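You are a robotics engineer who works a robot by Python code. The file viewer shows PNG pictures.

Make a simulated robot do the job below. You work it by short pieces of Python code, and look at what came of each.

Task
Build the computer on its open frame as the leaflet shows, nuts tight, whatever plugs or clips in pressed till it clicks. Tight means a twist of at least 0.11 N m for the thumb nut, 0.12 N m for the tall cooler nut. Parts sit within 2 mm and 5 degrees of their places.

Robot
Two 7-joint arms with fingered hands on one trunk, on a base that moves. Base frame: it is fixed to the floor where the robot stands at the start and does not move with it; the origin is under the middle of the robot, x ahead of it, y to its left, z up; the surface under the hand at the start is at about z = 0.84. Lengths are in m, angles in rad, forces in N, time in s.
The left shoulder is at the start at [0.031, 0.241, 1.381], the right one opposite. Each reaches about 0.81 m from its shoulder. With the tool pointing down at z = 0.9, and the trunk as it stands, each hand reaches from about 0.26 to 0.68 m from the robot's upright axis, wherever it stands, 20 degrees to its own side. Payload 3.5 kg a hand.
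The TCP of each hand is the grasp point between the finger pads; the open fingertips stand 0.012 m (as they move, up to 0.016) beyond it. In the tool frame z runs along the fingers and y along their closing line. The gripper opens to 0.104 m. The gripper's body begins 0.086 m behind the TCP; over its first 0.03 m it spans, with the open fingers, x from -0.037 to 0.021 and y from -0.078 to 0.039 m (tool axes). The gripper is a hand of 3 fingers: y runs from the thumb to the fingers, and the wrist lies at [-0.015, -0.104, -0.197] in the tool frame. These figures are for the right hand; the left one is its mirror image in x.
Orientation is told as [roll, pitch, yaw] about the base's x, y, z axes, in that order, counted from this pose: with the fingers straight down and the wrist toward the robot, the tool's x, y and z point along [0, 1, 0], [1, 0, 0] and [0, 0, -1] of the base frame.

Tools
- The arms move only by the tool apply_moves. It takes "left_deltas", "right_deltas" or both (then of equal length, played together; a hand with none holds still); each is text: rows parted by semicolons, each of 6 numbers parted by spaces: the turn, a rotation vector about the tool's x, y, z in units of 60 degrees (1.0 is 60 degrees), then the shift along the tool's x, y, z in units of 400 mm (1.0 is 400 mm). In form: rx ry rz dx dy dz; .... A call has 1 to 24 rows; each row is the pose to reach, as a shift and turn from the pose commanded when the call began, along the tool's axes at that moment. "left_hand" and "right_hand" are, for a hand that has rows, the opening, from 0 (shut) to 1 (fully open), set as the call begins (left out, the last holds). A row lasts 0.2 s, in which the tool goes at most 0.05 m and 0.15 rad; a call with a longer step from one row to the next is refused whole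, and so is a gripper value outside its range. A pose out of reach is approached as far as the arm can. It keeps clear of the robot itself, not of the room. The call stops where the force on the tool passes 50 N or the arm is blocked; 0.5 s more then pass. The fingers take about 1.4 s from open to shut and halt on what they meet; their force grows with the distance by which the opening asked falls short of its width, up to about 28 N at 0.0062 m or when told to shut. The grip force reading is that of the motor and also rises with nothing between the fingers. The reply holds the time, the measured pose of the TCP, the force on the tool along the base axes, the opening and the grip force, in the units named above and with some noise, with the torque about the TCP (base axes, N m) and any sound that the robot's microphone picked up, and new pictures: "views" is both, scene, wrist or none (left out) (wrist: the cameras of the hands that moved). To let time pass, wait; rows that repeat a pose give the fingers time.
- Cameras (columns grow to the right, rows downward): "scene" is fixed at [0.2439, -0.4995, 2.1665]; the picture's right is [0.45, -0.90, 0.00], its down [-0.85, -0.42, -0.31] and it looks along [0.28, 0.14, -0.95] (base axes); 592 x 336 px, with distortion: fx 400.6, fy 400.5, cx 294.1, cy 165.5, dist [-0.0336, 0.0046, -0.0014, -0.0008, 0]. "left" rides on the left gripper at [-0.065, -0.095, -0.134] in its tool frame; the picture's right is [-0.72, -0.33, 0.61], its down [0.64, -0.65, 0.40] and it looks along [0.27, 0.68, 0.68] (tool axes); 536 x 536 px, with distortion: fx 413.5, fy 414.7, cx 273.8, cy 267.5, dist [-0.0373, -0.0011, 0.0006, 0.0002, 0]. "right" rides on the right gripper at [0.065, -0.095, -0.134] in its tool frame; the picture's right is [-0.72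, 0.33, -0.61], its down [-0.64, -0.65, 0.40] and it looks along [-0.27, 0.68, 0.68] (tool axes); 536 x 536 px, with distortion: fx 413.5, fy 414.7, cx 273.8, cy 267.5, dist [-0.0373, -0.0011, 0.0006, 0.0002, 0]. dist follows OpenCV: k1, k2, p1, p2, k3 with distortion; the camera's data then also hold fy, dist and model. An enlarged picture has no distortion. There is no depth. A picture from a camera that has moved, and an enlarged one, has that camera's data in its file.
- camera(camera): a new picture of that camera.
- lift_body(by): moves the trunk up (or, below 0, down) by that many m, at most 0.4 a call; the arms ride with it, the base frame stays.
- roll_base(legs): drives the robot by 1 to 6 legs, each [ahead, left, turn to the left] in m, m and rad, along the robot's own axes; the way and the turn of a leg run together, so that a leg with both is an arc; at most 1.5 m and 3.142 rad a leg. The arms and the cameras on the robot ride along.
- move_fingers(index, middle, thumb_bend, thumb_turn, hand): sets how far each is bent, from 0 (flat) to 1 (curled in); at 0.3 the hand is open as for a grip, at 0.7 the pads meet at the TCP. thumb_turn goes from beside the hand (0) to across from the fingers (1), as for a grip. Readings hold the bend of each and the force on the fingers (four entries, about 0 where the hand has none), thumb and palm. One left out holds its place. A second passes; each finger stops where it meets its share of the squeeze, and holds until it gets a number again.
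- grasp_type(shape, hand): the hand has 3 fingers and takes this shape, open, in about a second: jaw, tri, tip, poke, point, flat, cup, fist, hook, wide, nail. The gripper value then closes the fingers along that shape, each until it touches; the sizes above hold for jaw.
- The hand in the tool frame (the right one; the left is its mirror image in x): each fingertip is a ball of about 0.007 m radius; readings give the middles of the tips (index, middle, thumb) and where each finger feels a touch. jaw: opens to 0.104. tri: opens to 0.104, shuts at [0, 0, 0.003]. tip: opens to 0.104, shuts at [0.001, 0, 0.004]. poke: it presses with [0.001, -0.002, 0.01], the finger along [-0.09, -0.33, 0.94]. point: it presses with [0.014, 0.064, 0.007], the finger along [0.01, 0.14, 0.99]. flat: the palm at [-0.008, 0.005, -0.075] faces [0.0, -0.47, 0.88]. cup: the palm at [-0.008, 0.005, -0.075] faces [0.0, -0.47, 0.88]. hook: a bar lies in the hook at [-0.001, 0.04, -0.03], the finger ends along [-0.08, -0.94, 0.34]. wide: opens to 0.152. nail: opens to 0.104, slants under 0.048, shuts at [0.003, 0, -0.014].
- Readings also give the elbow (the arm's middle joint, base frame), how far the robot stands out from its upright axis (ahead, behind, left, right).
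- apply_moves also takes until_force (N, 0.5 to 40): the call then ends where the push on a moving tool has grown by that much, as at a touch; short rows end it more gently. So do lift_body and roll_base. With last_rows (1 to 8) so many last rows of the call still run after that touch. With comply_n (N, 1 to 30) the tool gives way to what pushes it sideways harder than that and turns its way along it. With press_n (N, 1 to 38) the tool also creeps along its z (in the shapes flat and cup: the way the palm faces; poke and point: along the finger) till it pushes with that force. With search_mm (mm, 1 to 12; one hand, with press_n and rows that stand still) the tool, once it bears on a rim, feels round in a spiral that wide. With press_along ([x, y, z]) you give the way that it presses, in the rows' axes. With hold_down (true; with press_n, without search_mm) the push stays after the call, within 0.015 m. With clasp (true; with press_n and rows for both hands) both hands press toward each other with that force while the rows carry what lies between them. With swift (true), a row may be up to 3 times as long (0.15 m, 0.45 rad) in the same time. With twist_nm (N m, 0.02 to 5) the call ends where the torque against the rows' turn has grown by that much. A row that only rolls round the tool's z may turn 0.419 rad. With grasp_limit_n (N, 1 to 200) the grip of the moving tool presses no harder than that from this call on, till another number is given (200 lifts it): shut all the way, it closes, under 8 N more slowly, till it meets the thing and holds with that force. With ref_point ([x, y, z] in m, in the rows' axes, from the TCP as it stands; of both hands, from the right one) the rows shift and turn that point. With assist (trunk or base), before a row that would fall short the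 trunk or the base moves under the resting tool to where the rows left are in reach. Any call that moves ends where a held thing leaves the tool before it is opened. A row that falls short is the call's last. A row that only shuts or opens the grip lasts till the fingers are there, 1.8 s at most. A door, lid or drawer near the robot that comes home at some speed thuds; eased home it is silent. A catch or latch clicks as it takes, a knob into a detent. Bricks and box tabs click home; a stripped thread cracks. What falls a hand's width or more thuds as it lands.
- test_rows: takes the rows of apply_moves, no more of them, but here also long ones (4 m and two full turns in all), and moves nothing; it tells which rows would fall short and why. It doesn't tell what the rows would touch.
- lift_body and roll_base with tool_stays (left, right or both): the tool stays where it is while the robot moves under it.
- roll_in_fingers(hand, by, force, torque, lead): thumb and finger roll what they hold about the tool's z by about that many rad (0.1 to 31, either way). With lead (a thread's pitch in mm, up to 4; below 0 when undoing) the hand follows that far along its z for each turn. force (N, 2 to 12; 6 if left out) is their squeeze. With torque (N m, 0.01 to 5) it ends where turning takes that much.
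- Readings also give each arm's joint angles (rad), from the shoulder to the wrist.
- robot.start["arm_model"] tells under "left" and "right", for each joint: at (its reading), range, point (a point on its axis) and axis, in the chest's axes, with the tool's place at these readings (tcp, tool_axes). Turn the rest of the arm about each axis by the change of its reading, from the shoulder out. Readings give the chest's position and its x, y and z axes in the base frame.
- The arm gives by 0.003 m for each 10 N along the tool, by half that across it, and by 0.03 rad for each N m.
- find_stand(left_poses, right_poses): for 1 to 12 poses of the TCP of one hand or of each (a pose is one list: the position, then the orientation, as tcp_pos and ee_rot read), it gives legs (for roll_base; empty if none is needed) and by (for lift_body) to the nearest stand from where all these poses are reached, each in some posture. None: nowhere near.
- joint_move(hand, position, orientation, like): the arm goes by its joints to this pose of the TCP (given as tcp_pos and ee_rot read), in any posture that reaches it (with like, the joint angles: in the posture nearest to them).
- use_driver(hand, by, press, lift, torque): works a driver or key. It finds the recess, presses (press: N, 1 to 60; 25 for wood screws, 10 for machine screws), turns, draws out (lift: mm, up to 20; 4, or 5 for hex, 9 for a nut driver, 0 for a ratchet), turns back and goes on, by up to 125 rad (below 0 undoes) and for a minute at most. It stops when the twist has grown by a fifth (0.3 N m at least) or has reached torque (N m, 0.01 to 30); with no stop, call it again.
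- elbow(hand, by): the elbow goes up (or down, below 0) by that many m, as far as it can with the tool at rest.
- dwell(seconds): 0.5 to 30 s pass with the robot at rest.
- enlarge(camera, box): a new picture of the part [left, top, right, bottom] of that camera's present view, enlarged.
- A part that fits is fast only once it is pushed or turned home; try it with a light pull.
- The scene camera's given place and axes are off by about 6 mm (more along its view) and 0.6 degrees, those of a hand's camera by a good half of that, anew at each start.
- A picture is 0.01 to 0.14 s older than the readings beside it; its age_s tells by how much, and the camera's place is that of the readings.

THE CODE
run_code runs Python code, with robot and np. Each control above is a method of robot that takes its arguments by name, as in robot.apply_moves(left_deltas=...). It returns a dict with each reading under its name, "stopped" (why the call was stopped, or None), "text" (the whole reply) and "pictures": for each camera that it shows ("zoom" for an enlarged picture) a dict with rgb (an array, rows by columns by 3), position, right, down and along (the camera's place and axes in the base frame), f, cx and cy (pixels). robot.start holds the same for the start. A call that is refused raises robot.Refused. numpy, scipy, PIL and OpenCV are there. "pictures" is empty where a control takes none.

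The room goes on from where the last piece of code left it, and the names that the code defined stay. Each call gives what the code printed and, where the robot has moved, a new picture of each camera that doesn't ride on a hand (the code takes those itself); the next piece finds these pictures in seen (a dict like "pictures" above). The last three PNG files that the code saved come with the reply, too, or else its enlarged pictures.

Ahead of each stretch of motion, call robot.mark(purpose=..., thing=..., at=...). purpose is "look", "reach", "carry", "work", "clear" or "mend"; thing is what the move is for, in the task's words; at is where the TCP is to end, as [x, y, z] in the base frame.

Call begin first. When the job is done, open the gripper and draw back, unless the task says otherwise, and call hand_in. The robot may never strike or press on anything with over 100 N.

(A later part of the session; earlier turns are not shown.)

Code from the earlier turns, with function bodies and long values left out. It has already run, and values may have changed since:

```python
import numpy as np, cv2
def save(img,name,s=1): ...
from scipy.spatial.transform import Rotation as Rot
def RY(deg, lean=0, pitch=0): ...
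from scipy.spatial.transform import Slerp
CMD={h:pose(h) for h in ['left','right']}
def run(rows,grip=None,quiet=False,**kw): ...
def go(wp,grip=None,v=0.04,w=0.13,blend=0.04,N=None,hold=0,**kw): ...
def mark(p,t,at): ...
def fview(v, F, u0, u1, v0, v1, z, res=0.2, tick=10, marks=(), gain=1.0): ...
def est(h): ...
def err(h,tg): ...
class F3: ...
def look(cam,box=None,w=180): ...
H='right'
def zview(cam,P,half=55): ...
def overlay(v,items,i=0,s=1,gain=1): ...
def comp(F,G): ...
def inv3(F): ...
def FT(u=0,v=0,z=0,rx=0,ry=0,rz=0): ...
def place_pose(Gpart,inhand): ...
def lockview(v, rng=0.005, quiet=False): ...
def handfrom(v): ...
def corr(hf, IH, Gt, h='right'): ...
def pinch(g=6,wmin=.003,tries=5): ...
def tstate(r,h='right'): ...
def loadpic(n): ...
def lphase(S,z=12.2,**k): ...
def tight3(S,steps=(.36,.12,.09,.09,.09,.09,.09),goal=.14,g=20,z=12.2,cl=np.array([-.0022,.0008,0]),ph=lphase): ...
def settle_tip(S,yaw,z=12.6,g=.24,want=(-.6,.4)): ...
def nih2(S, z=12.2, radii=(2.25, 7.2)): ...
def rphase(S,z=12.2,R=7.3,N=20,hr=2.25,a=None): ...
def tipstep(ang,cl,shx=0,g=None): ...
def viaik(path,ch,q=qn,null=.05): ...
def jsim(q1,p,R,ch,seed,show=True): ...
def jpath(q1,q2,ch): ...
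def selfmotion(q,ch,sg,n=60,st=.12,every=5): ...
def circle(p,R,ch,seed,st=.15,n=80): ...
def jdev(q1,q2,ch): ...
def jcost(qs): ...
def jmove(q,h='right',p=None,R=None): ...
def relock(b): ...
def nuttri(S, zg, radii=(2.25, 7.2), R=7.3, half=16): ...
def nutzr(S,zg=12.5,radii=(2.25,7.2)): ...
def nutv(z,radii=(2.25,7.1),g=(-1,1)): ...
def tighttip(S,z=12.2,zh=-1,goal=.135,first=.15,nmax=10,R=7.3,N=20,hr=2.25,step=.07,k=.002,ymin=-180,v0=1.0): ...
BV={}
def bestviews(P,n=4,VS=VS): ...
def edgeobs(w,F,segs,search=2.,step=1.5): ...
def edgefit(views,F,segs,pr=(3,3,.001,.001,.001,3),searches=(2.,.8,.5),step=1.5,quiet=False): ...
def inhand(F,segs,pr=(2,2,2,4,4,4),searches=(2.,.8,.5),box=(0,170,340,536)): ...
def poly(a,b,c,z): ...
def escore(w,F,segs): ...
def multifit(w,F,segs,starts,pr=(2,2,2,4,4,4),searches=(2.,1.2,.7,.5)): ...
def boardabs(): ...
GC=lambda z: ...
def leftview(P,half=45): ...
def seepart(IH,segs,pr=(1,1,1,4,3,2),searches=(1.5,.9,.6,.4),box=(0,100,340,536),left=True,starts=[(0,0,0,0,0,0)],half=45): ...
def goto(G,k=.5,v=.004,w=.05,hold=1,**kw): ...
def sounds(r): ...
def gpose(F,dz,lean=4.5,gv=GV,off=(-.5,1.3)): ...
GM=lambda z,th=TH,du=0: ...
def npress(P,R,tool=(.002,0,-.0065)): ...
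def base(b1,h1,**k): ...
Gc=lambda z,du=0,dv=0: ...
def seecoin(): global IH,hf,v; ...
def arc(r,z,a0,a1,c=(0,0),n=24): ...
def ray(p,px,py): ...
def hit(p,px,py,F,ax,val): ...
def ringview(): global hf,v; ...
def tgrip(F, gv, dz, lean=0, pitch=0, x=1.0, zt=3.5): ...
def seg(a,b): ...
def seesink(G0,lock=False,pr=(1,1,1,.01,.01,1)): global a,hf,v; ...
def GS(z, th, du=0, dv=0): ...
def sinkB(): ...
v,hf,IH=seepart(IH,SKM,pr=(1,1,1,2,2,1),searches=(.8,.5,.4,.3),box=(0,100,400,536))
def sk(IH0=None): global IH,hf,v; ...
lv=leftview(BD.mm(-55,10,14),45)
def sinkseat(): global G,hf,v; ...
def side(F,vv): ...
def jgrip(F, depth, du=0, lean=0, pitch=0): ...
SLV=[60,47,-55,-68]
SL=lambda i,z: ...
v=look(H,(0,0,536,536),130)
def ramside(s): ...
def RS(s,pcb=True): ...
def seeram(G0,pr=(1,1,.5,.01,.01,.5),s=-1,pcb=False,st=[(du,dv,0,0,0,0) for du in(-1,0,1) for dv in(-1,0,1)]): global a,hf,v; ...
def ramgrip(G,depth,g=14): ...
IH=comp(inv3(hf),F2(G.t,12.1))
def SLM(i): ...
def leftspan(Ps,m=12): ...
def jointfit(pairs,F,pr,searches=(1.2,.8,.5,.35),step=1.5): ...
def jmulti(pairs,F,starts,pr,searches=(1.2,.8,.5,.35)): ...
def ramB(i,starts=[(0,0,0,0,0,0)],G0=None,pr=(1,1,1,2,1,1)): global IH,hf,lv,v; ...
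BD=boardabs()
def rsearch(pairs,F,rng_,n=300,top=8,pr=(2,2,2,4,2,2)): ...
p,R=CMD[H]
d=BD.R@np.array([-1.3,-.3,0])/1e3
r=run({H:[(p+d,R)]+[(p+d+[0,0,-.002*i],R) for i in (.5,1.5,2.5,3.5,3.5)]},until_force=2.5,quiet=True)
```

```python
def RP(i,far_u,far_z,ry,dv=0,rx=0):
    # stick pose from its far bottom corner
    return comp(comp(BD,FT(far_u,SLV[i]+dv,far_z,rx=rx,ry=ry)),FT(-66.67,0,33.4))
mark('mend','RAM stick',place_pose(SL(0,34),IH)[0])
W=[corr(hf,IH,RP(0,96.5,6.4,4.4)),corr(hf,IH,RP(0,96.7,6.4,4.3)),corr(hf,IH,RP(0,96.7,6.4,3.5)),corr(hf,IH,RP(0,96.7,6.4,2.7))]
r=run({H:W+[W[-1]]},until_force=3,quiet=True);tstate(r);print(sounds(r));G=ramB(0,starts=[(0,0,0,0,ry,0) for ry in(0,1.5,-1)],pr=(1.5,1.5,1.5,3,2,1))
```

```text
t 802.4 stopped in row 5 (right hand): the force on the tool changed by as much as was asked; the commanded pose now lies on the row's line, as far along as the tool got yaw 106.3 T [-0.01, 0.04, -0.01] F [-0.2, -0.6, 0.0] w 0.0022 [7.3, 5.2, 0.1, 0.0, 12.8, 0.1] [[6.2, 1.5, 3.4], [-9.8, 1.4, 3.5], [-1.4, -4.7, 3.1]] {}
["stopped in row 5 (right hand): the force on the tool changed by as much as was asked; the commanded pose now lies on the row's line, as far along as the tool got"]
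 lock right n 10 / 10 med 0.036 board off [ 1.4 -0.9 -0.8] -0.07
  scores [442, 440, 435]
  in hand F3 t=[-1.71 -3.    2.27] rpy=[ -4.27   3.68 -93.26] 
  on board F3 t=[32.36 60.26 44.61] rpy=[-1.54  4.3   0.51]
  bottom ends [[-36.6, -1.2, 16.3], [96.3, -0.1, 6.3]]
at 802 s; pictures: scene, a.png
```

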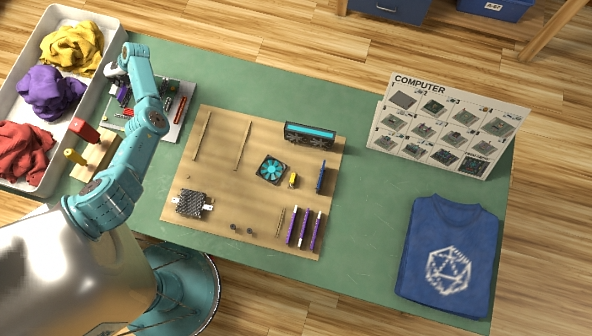

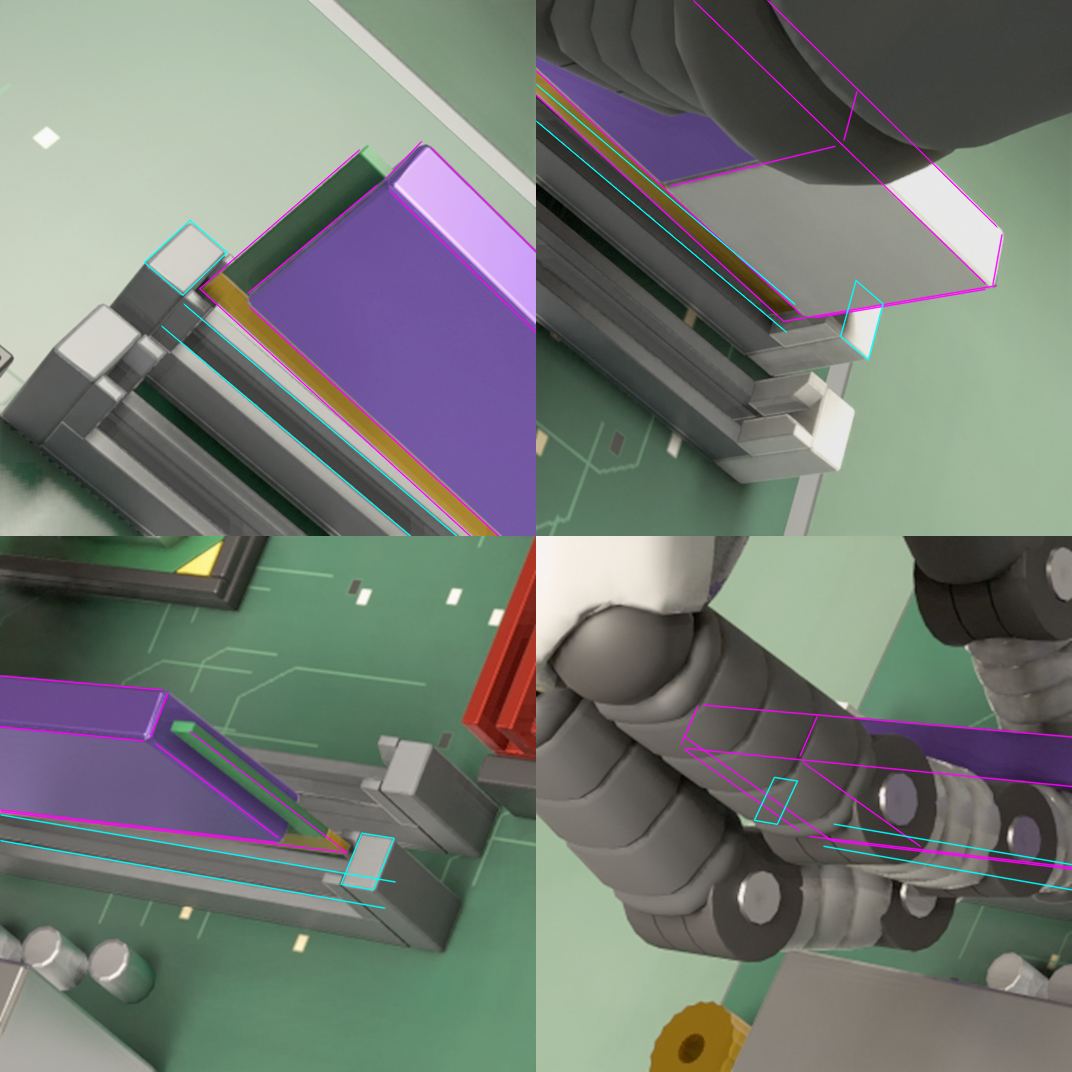

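```python
def RPy(i,far_u,far_z,ry,dv=0,rx=0,rz=0): return comp(comp(BD,FT(far_u,SLV[i]+dv,far_z,rx=rx,ry=ry,rz=rz)),FT(-66.67,0,33.4))
W=[corr(hf,IH,RPy(0,96.4,z,ry,.1,0,-.25)) for z,ry in((6.8,4.3),(6.8,4.2),(6.6,3.5),(6.4,2.7),(6.2,2))]
r=run({H:W+[W[-1]]},until_force=3,quiet=True);tstate(r);print(sounds(r));G=ramB(0,starts=[(0,0,0,0,ry,0) for ry in(0,1.5,-1)],pr=(1.5,1.5,1.5,3,2,1))
```

```text
t 804.0 stopped in row 6 (right hand): the force on the tool changed by as much as was asked; the commanded pose now lies on the row's line, as far along as the tool got yaw 105.5 T [-0.05, 0.06, -0.04] F [0.9, 0.3, 1.1] w 0.0013 [7.1, 5.5, 0.0, 0.1, 13.0, 0.1] [[6.9, 1.7, 4.4], [-10.9, 1.1, 3.4], [-1.6, -5.1, 2.3]] {}
["stopped in row 6 (right hand): the force on the tool changed by as much as was asked; the commanded pose now lies on the row's line, as far along as the tool got"]
 lock right n 10 / 10 med 0.027 board off [ 2.3 -0.3 -1.2] 0.04
  scores [473, 464, 405]
  in hand F3 t=[-1.42 -3.07  1.89] rpy=[ -6.03   4.89 -92.48] 
  on board F3 t=[32.26 60.7  44.24] rpy=[-1.9   4.03  0.57]
  bottom ends [[-36.6, -1.1, 15.6], [96.4, 0.2, 6.3]]
at 804 s; pictures: scene, a.png
```

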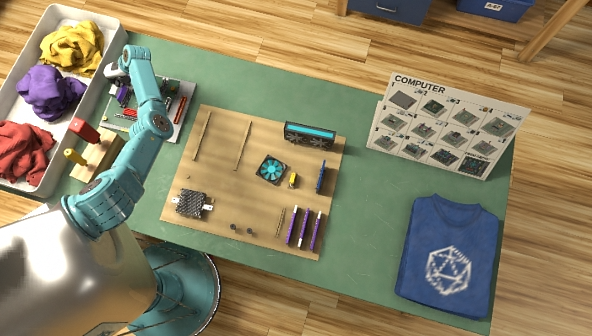

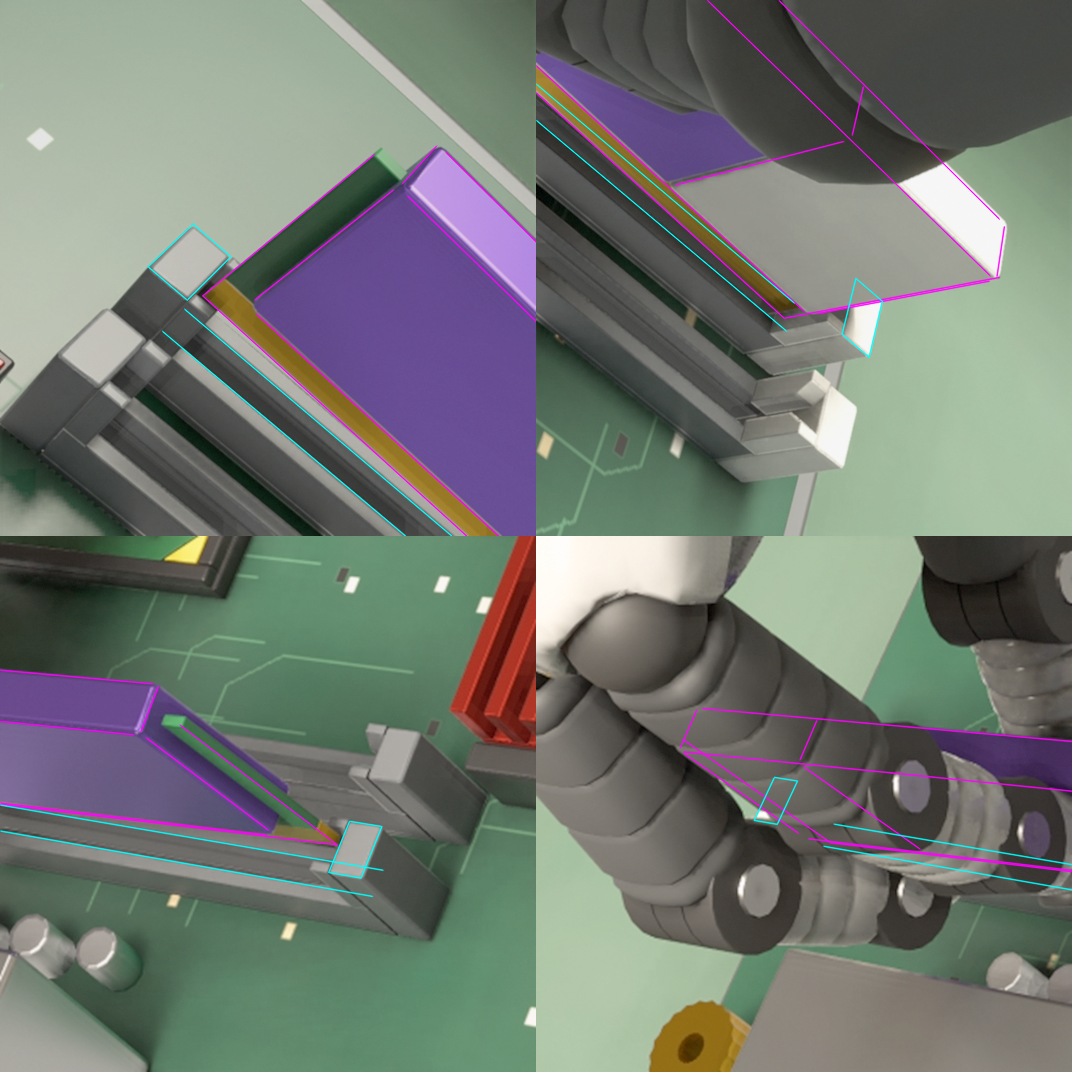

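```python
o=[]
for cam,w,s,hh in((H,v,-1,(22,22)),('left',lv,1,(9,9))):
    for u,h_ in zip((-66,65),hh):
        z=zview(cam,G.mm(u,0,-31 if u<0 else -27),h_);z.pos0,z.R0,z.d=(w.pos0,w.R0,w.d);o.append(overlay(z,[],gain=1.5))
save(np.vstack([np.hstack(o[:2]),np.hstack(o[2:])]),'a.png')
w,F=BV['vB3']
def endface(F,u,c): return comp(F,F3(np.array([u,c,0])/1e3,np.array([[0,0,-1],[0,1,0],[1,0,0.]])))
save(np.hstack([fview(w,endface(F,94.6,53.5),-1,20,-12,12,0,res=.035,tick=2,gain=1.),fview(w,endface(F,97.3,53.5),-1,20,-12,12,0,res=.035,tick=2,gain=1.)]),'b.png')
```

```text
at 804 s; pictures: a.png, b.png
```

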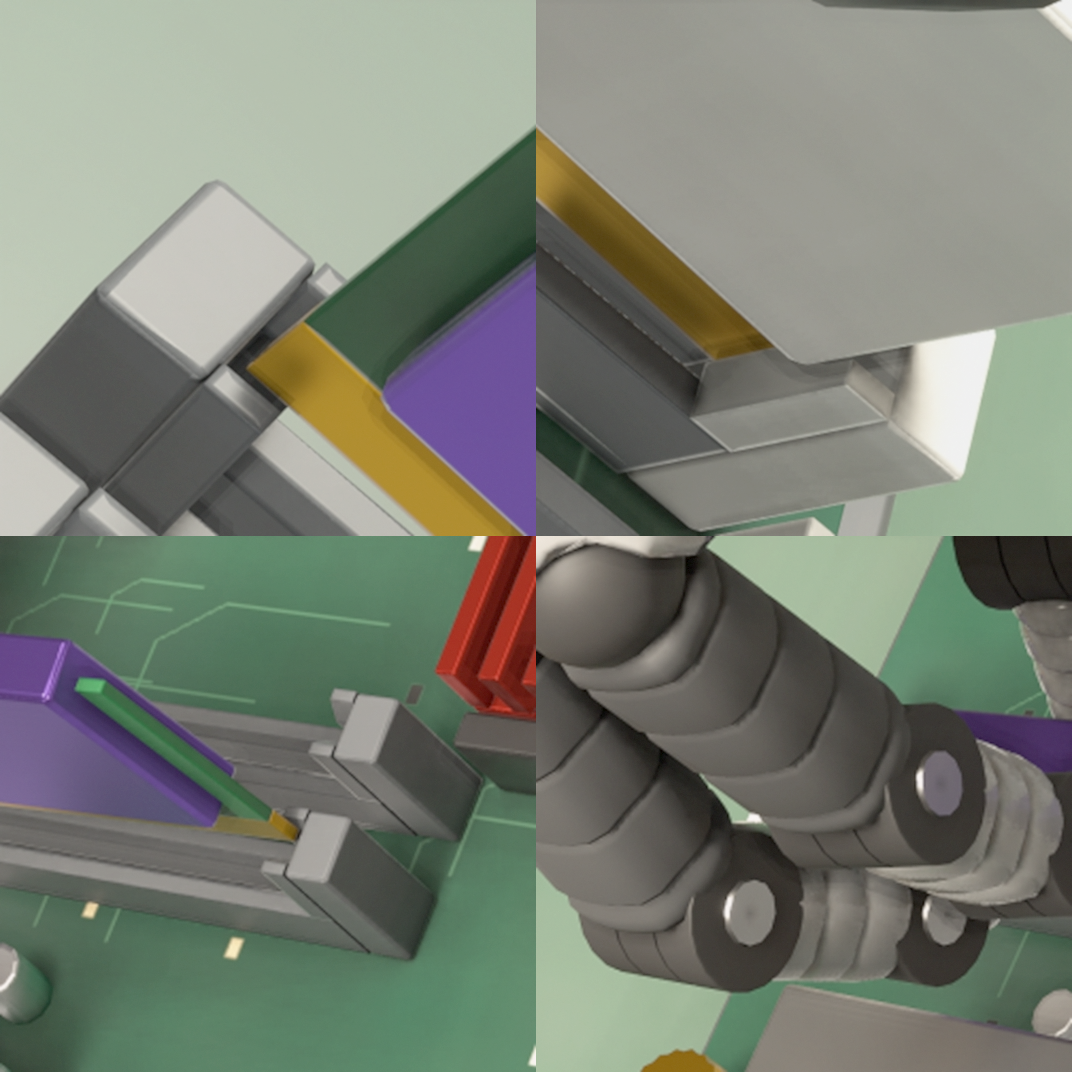

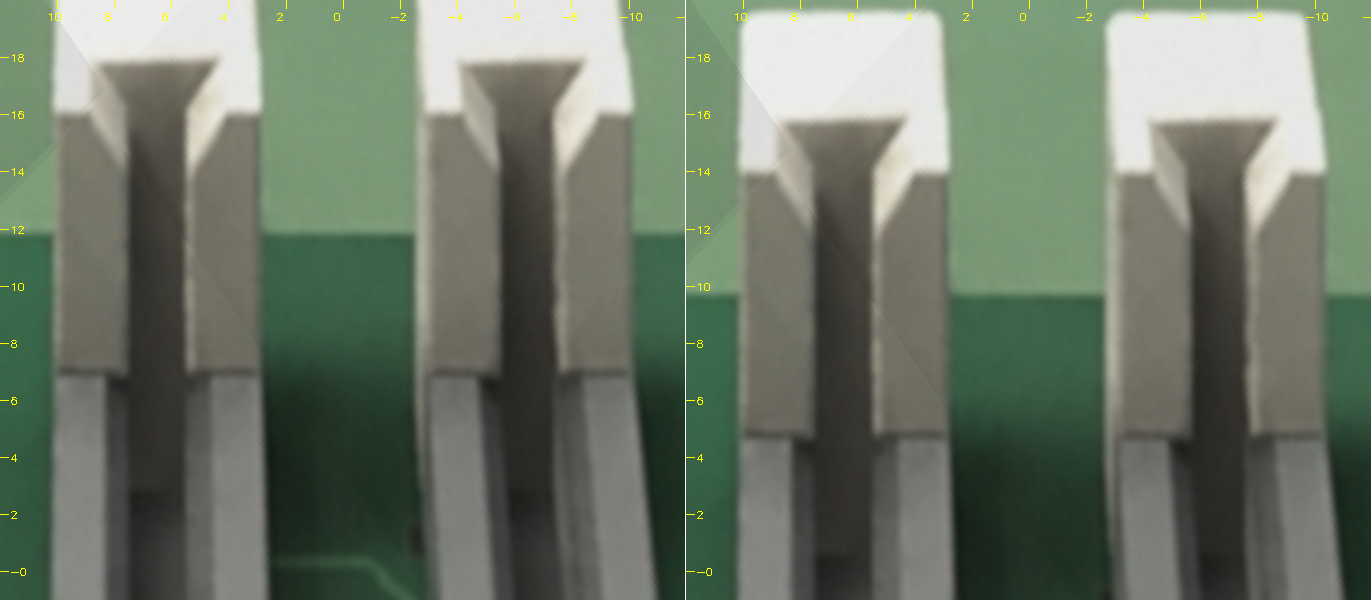

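```python
p,R=CMD[H]
d=lambda du,dv,dz:BD.R@np.array([du,dv,dz])/1e3
W=[(p+d(-.4*k,-.15*k,-1.0*k),R) for k in(1,2,3,4,5)]
r=run({H:W+[W[-1]]},until_force=7,quiet=True);tstate(r);print(sounds(r));G=ramB(0,starts=[(0,0,0,rx,ry,0) for ry in(0,-2,-4) for rx in(0,2)],pr=(1.5,1.5,1.5,3,2,1))
```

```text
t 805.6 None yaw 105.4 T [0.0, -0.01, 0.01] F [2.4, 0.5, 1.9] w 0.003 [7.2, 6.1, 0.0, 0.0, 13.9, 0.0] [[6.7, 2.0, 3.8], [-10.4, 1.2, 2.8], [-1.7, -5.0, 2.6]] {}
[]
 lock right n 11 / 11 med 0.042 board off [ 2.9 -2.1 -0.6] -0.01
  scores [481, 480, 293, 288, 285, 281]
  in hand F3 t=[-1.06 -3.19  2.51] rpy=[ -8.3    3.82 -92.76] 
  on board F3 t=[31.45 62.07 40.78] rpy=[-4.15  2.8   0.15]
  bottom ends [[-36.8, -0.5, 10.8], [96.4, -0.2, 4.3]]
at 806 s; pictures: scene, a.png
```

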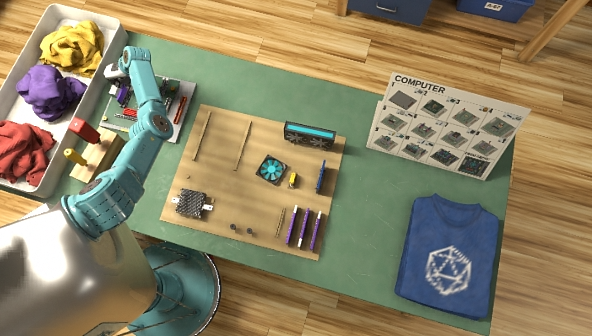

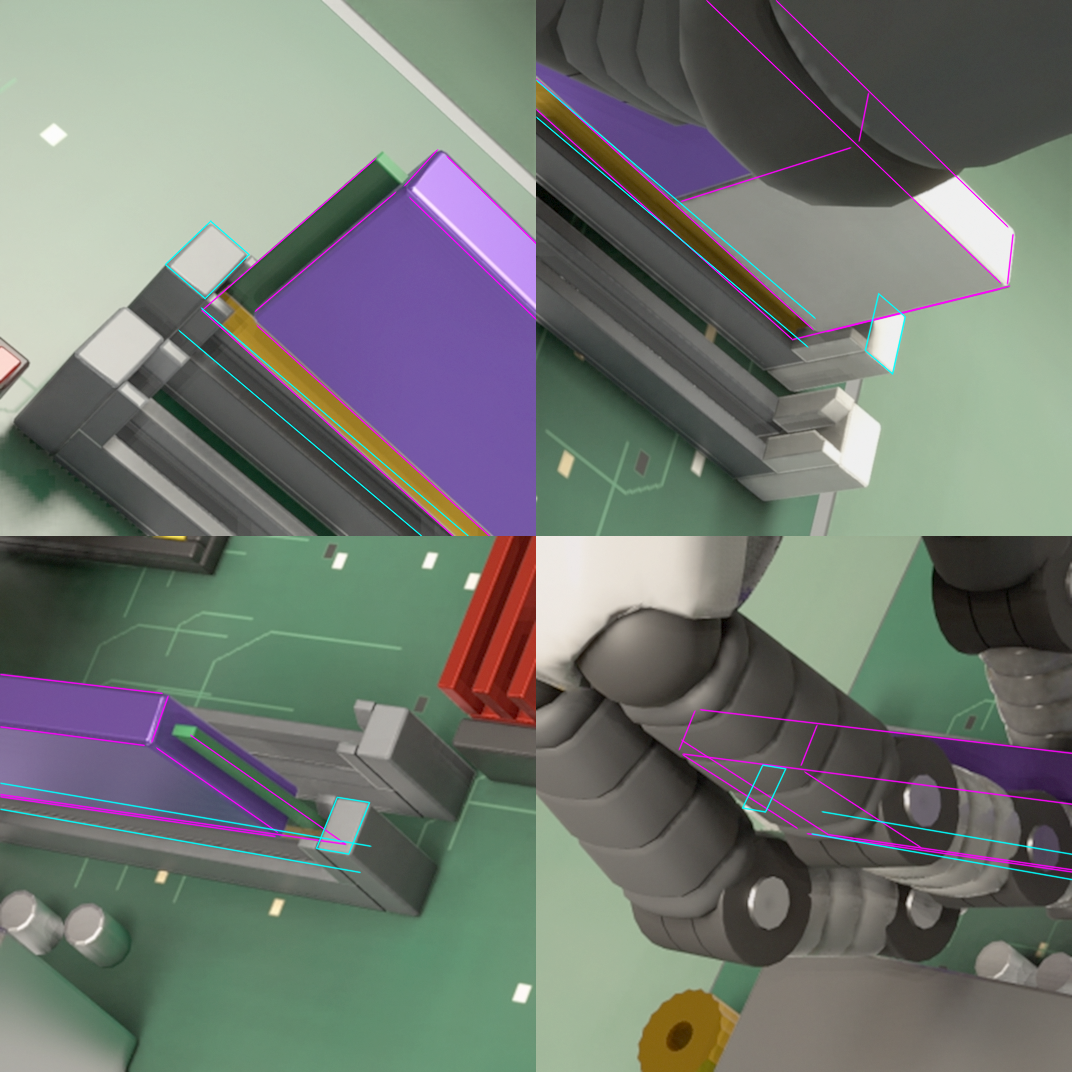

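```python
mark('work','RAM stick',place_pose(SL(0,34),IH)[0])
IHn=F3(IH.t,FT(0,0,0,-4.5,2.5,-93).R);p,R=CMD[H];tg=corr(hf,IHn,comp(SL(0,35.5),FT(0,0,0)))
P2=tg[0];print(BD.R.T@(P2-p)*1e3)
sl=Slerp([0,1],Rot.from_matrix([R,tg[1]]))
W=[(p+(P2-p)*[a_,a_,b_],sl(a_).as_matrix()) for a_,b_ in((.4,.1),(.7,.3),(.9,.55),(1,.8),(1,1),(1,1))]
r=run({H:W},until_force=8,quiet=True);tstate(r);print(sounds(r));G=ramB(0,G0=SL(0,37),starts=[(0,0,dz,0,ry,0) for ry in(0,1.5) for dz in(-1.5,0,1.5)],pr=(1.5,1.5,1.5,3,2,1))
```

```text
[-1.3438 -2.0555 -5.3433]
  t 807.0 None yaw 105.6 T [-0.03, 0.04, 0.04] F [5.4, 1.6, 7.0] w 0.0033 [7.9, 6.6, 0.1, 0.1, 13.9, 0.1] [[5.4, 2.0, 2.8], [-10.5, 1.3, 3.1], [-0.9, -5.2, 3.2]] {}
[]
 lock right n 11 / 11 med 0.029 board off [ 2.1 -0.5 -2.1] 0.04
  scores [378, 372, 326, 316, 313, 268]
  in hand F3 t=[-2.58 -3.11 -0.92] rpy=[ -2.42   3.   -92.47] 
  on board F3 t=[30.93 58.78 35.69] rpy=[2.29 0.57 0.38]
  bottom ends [[-36.1, -0.3, 3.0], [97.3, 0.6, 1.7]]
at 807 s; pictures: scene, a.png
```

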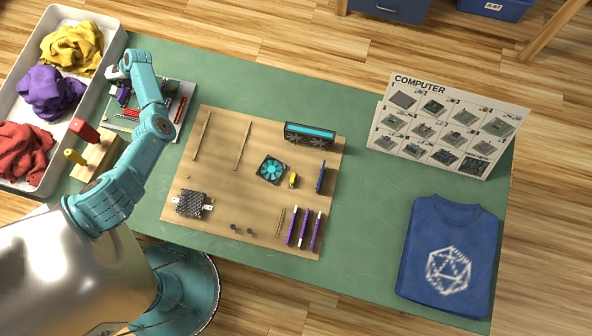

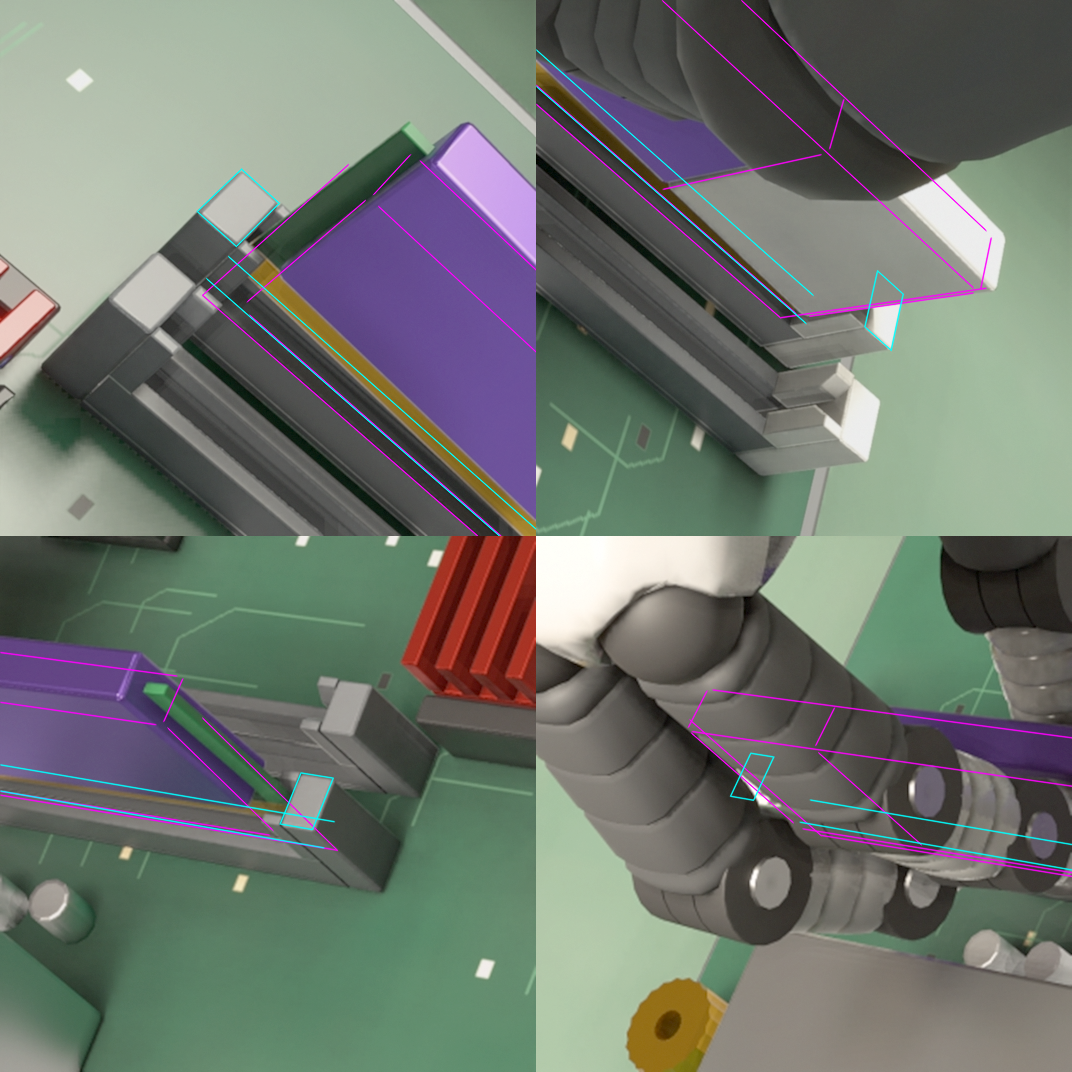

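```python
G=ramB(0,G0=comp(BD,FT(31.4,60,40.7,0,2.8,0)),starts=[(0,dv,dz,-dv*1.7,ry,0) for ry in(0,1) for dz in(-1,0) for dv in(-1,0,1)],pr=(1.5,1.5,1.5,3,2,1))
save(np.vstack([fview(v,side(G,-.7),-42,-18,-72,72,0,res=.1,gain=1.8,tick=10),fview(lv,side(G,.7),-42,-18,-72,72,0,res=.1,gain=1.8,tick=10)]),'b.png')
```

```text
lock right n 11 / 11 med 0.030 board off [ 2.1 -0.5 -2.1] 0.04
  scores [479, 475, 466, 464, 462, 456, 444, 440, 436, 420, 399, 323]
  in hand F3 t=[-1.82 -4.14  3.26] rpy=[ -4.17   5.57 -93.02] 
  on board F3 t=[31.75 59.24 39.96] rpy=[0.57 3.17 0.05]
  bottom ends [[-36.7, -0.5, 10.3], [96.5, -0.4, 2.9]]
at 807 s; pictures: a.png, b.png
```

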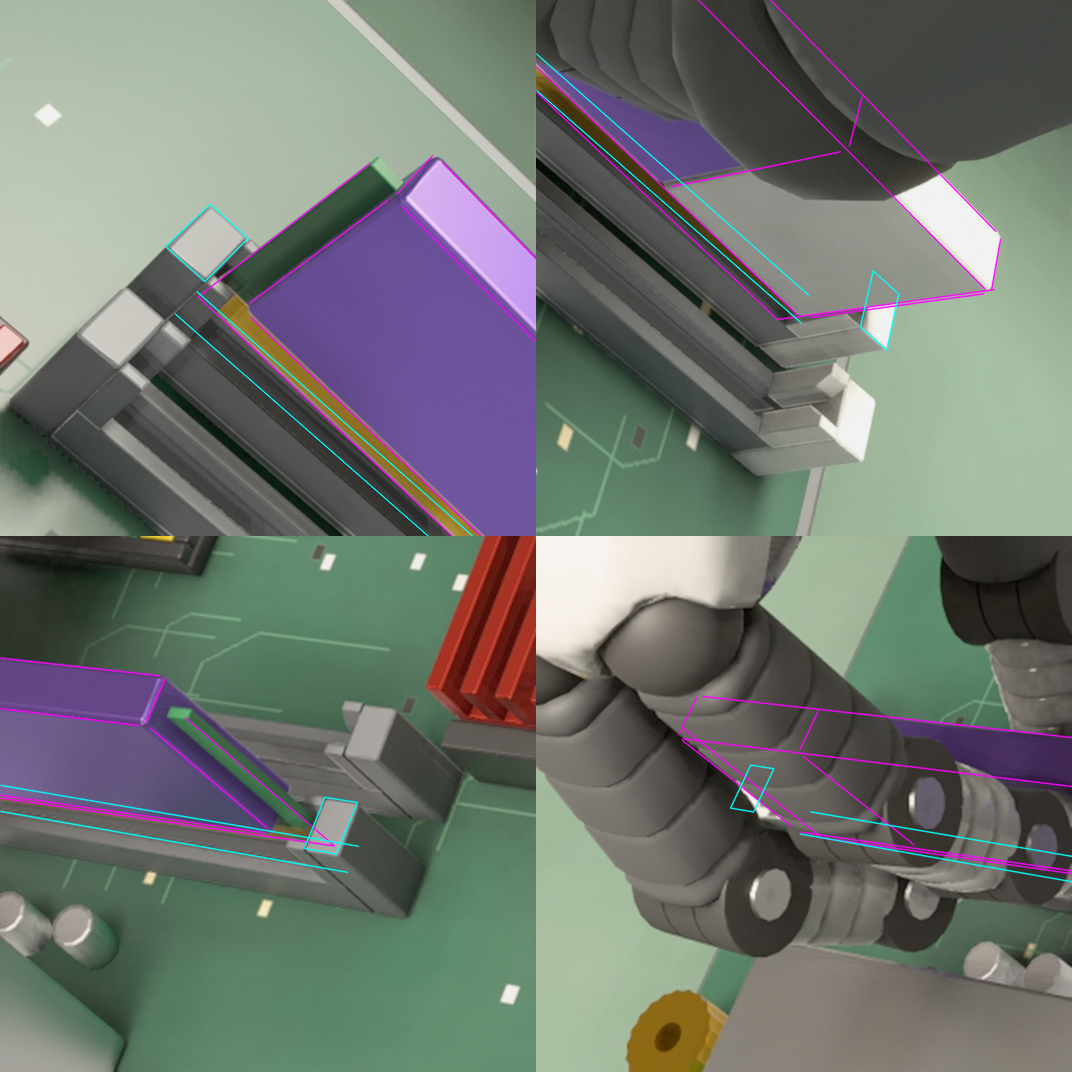

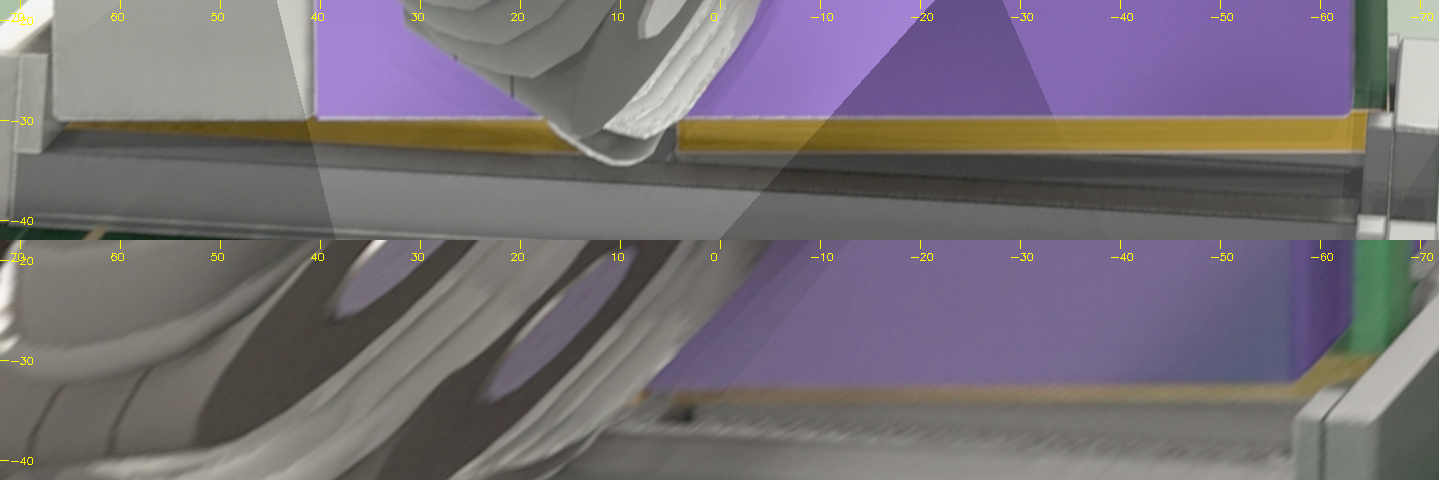

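```python
p,R=CMD[H]
r=run({H:[(p+d(1.6,.5,0),R)]*3},quiet=True);tstate(r);print(sounds(r));G=ramB(0,G0=comp(BD,FT(31.,60,38.5,0,1.8,0)),starts=[(.55*ry,0,1.17*ry,0,ry,0) for ry in(-1.8,-.6,.6,1.4)],pr=(1.5,1.5,1.5,3,2,1))
```

```text
t 807.7 None yaw 105.8 T [-0.05, 0.03, 0.01] F [0.8, -0.2, 8.1] w 0.0031 [7.5, 6.4, 0.0, 0.1, 14.8, 0.1] [[6.1, 2.2, 3.0], [-10.4, 1.5, 2.6], [-1.3, -5.2, 3.5]] {}
[]
 lock right n 11 / 11 med 0.024 board off [ 2.5  0.  -1.1] -0.08
  scores [514, 513, 328, 326]
  in hand F3 t=[-1.49 -3.76  3.18] rpy=[ -5.74   5.57 -93.16] 
  on board F3 t=[31.85 60.23 39.54] rpy=[-0.99  3.31  0.01]
  bottom ends [[-36.6, -0.4, 10.0], [96.5, -0.3, 2.3]]
at 808 s; pictures: scene, a.png
```

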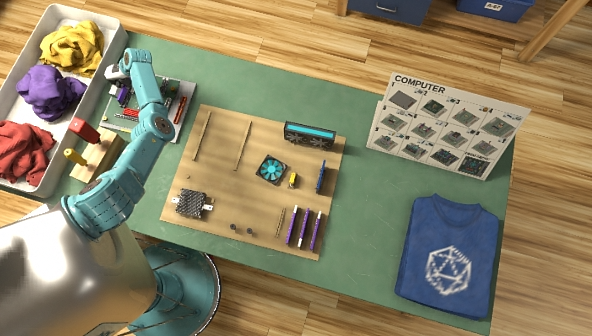

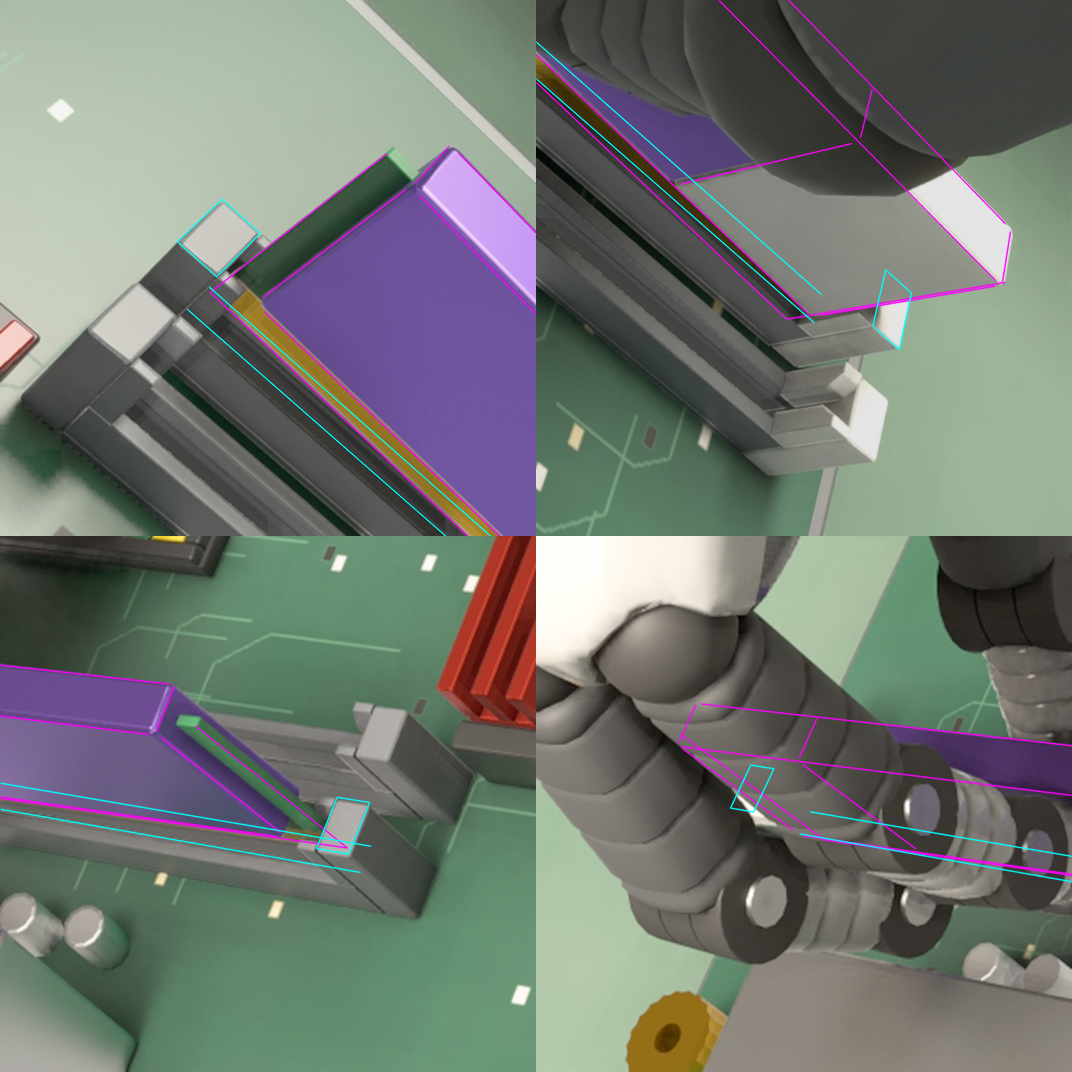

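```python
p,R=CMD[H];e=est(H)[0]-p;print(e)
tg=corr(hf,IH,comp(comp(BD,FT(30,59.8,7.2,ry=-.5)),FT(0,0,33.4)));P2=tg[0]+[0,0,.0015];print(BD.R.T@(P2-p)*1e3)
sl=Slerp([0,1],Rot.from_matrix([R,tg[1]]))
W=[(p+(P2-p)*[a_,a_,b_],sl(a_).as_matrix()) for a_,b_ in((0,.7),(.3,1),(.7,1),(1,1),(1,1))]
r=run({H:W},quiet=True);tstate(r);print(sounds(r));G=ramB(0,G0=comp(BD,FT(30.,60,40.5,0,0,0)),starts=[(.55*ry,0,0,0,ry,0) for ry in(-.5,.7,2,3.2)],pr=(1.5,1.5,1.5,3,2,1))
```

```text
[0.0013 0.0019 0.0036]
[-1.6144 -0.2867  2.4127]
  t 808.9 None yaw 106.0 T [-0.02, 0.06, 0.02] F [5.5, 0.9, 0.4] w 0.0034 [7.6, 5.9, 0.0, 0.0, 12.9, 0.1] [[6.8, 2.0, 3.5], [-11.4, 1.4, 3.2], [-1.5, -5.2, 3.5]] {}
[]
 lock right n 11 / 11 med 0.028 board off [ 1.9 -1.  -1.3] 0.08
  scores [474, 470, 296, 290]
  in hand F3 t=[-1.69 -4.62  2.82] rpy=[ -5.54   9.19 -93.45] 
  on board F3 t=[31.79 59.14 39.99] rpy=[0.35 3.3  0.1 ]
  bottom ends [[-36.7, -0.8, 10.5], [96.4, -0.5, 2.8]]
at 809 s; pictures: scene, a.png
```

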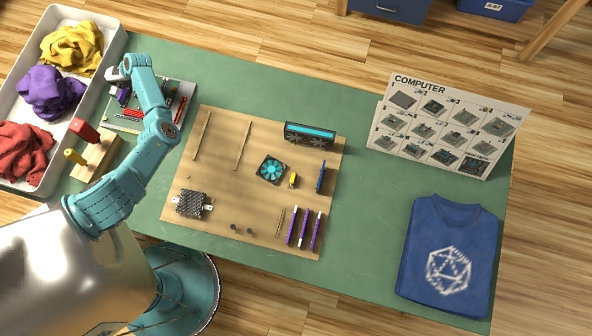

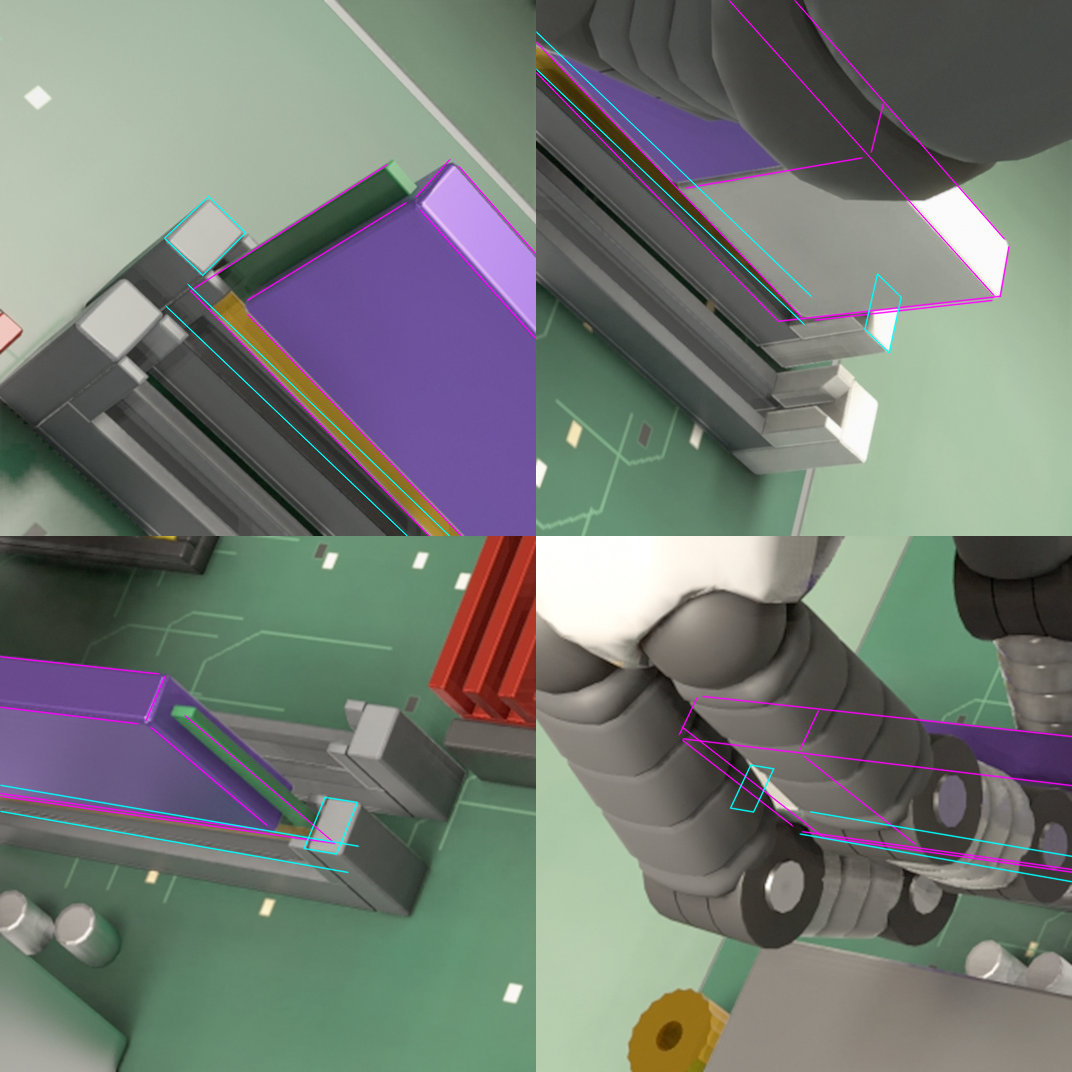

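```python
mark('mend','RAM stick',BD.mm(11,60,37))
p,R=CMD[H];r=run({H:[(p+d(1.2,0,0),R)]},grip={H:.13},grasp_limit_n=200,quiet=True);tstate(r)
R=RY(BD.a+90);off=est(H)[0]-hf.t;print(off)
P=BD.mm(11,60.4,41-7+3)+off*[1,1,1]
r=go({H:[(P,R)]},v=.008,w=.04,hold=1,quiet=True);tstate(r)
v=lockview(look(H,(0,0,536,536),130));hf=handfrom(v);print(comp(inv3(BD),hf))
```

```text
t 809.6 None yaw 106.0 T [-0.02, 0.01, -0.02] F [0.3, 0.0, 0.6] w 0.0079 [0.2, 0.0, 0.0, 0.1, 0.0, 0.0] [] {}
[ 0.0011 -0.0007 -0.0027]
  t 811.2 None yaw 102.8 T [0.01, -0.02, -0.06] F [0.0, -1.0, 0.7] w 0.0139 [0.0, 0.8, 0.0, 0.0, 0.1, 0.0] [None, [-11.8, 26.0, 2.8], None] {}
 lock right n 12 / 12 med 0.019 board off [ 3.  -1.  -2.5] 0.05
F3 t=[10.44 59.78 34.05] rpy=[ 0.06  0.03 90.  ]
at 811 s; pictures: scene, 4830_zoom.png, 4831_zoom.png, 4832_zoom.png
```

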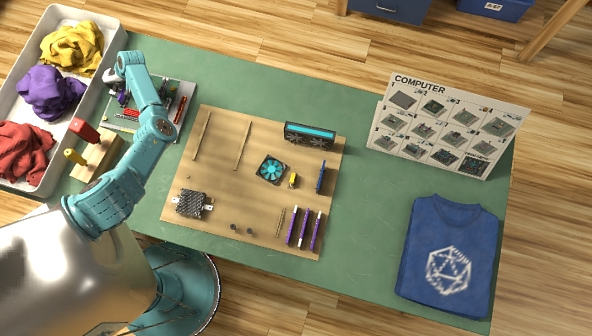

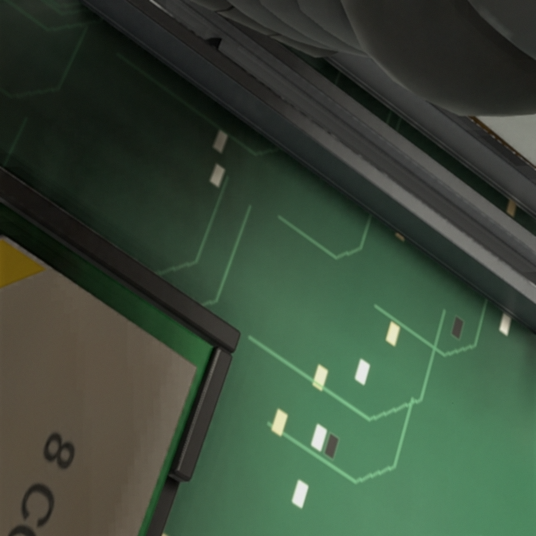

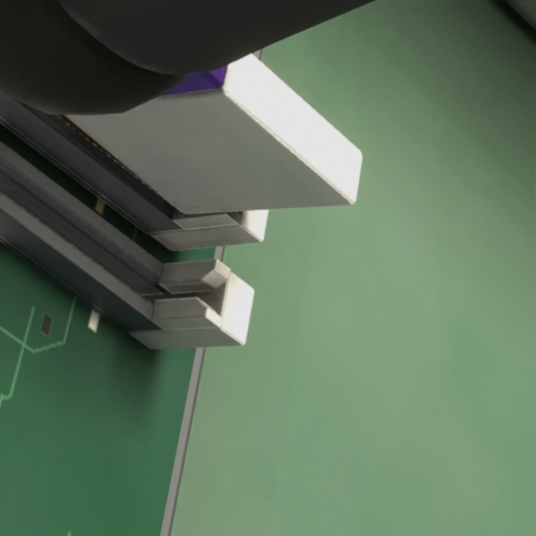

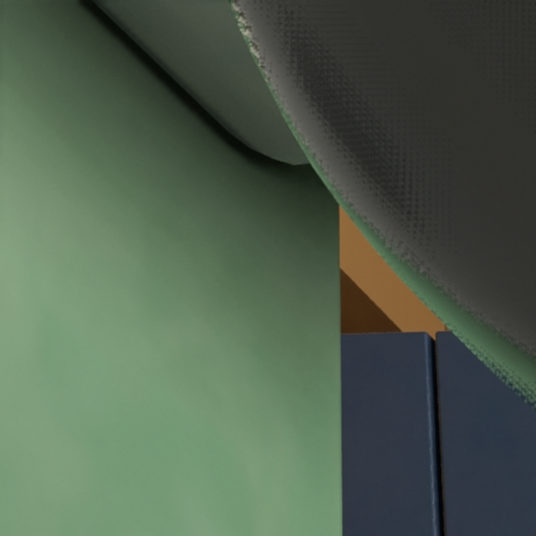

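```python
p,R=CMD[H];r=run({H:[(p+d(0,.6,6.3),R)]*2},quiet=True)
r,ok=pinch(24,.0005);G=ramB(0,G0=comp(BD,FT(31.8,60,40,0,3.3,0)),starts=[(0,dv,0,-dv*1.7,0,0) for dv in(-1,0,1)],pr=(1.5,1.5,1.5,3,2,1));print(comp(inv3(BD),hf))
```

```text
t 813.2 stopped None {}
  right [0.6067 0.3476 0.9029] [  0.1   0.1 103. ] F [-1.7, 0.7, -0.2] T [0.03, 0.01, 0.01] w 0.0038 g 24.2 el [0.4638, 0.0325, 1.1176]
    [0.7, 0.7, 0.68, 1.0] [[0.0025, 0.0068, 0.0041], [-0.0114, 0.008, 0.0029], [-0.0005, -0.0089, 0.0022]] [14.1, 6.9, 0.1, 0.0, 20.5, 0.1] [[0.0031, 0.0033, 0.0039], [-0.0119, 0.0038, 0.0024], [-0.0013, -0.0031, 0.0022]]
 lock right n 12 / 12 med 0.026 board off [ 2.8 -1.6 -1.9] -0.07
  scores [477, 468, 435]
  in hand F3 t=[ -0.76 -22.2   -0.52] rpy=[ -0.15   3.17 -90.02] 
  on board F3 t=[31.74 59.6  39.97] rpy=[-0.1   3.3   0.08]
  bottom ends [[-36.7, -0.5, 10.5], [96.4, -0.4, 2.8]]
F3 t=[ 9.54 60.32 40.54] rpy=[ 0.14 -0.05 90.1 ]
at 813 s; pictures: scene, a.png
```

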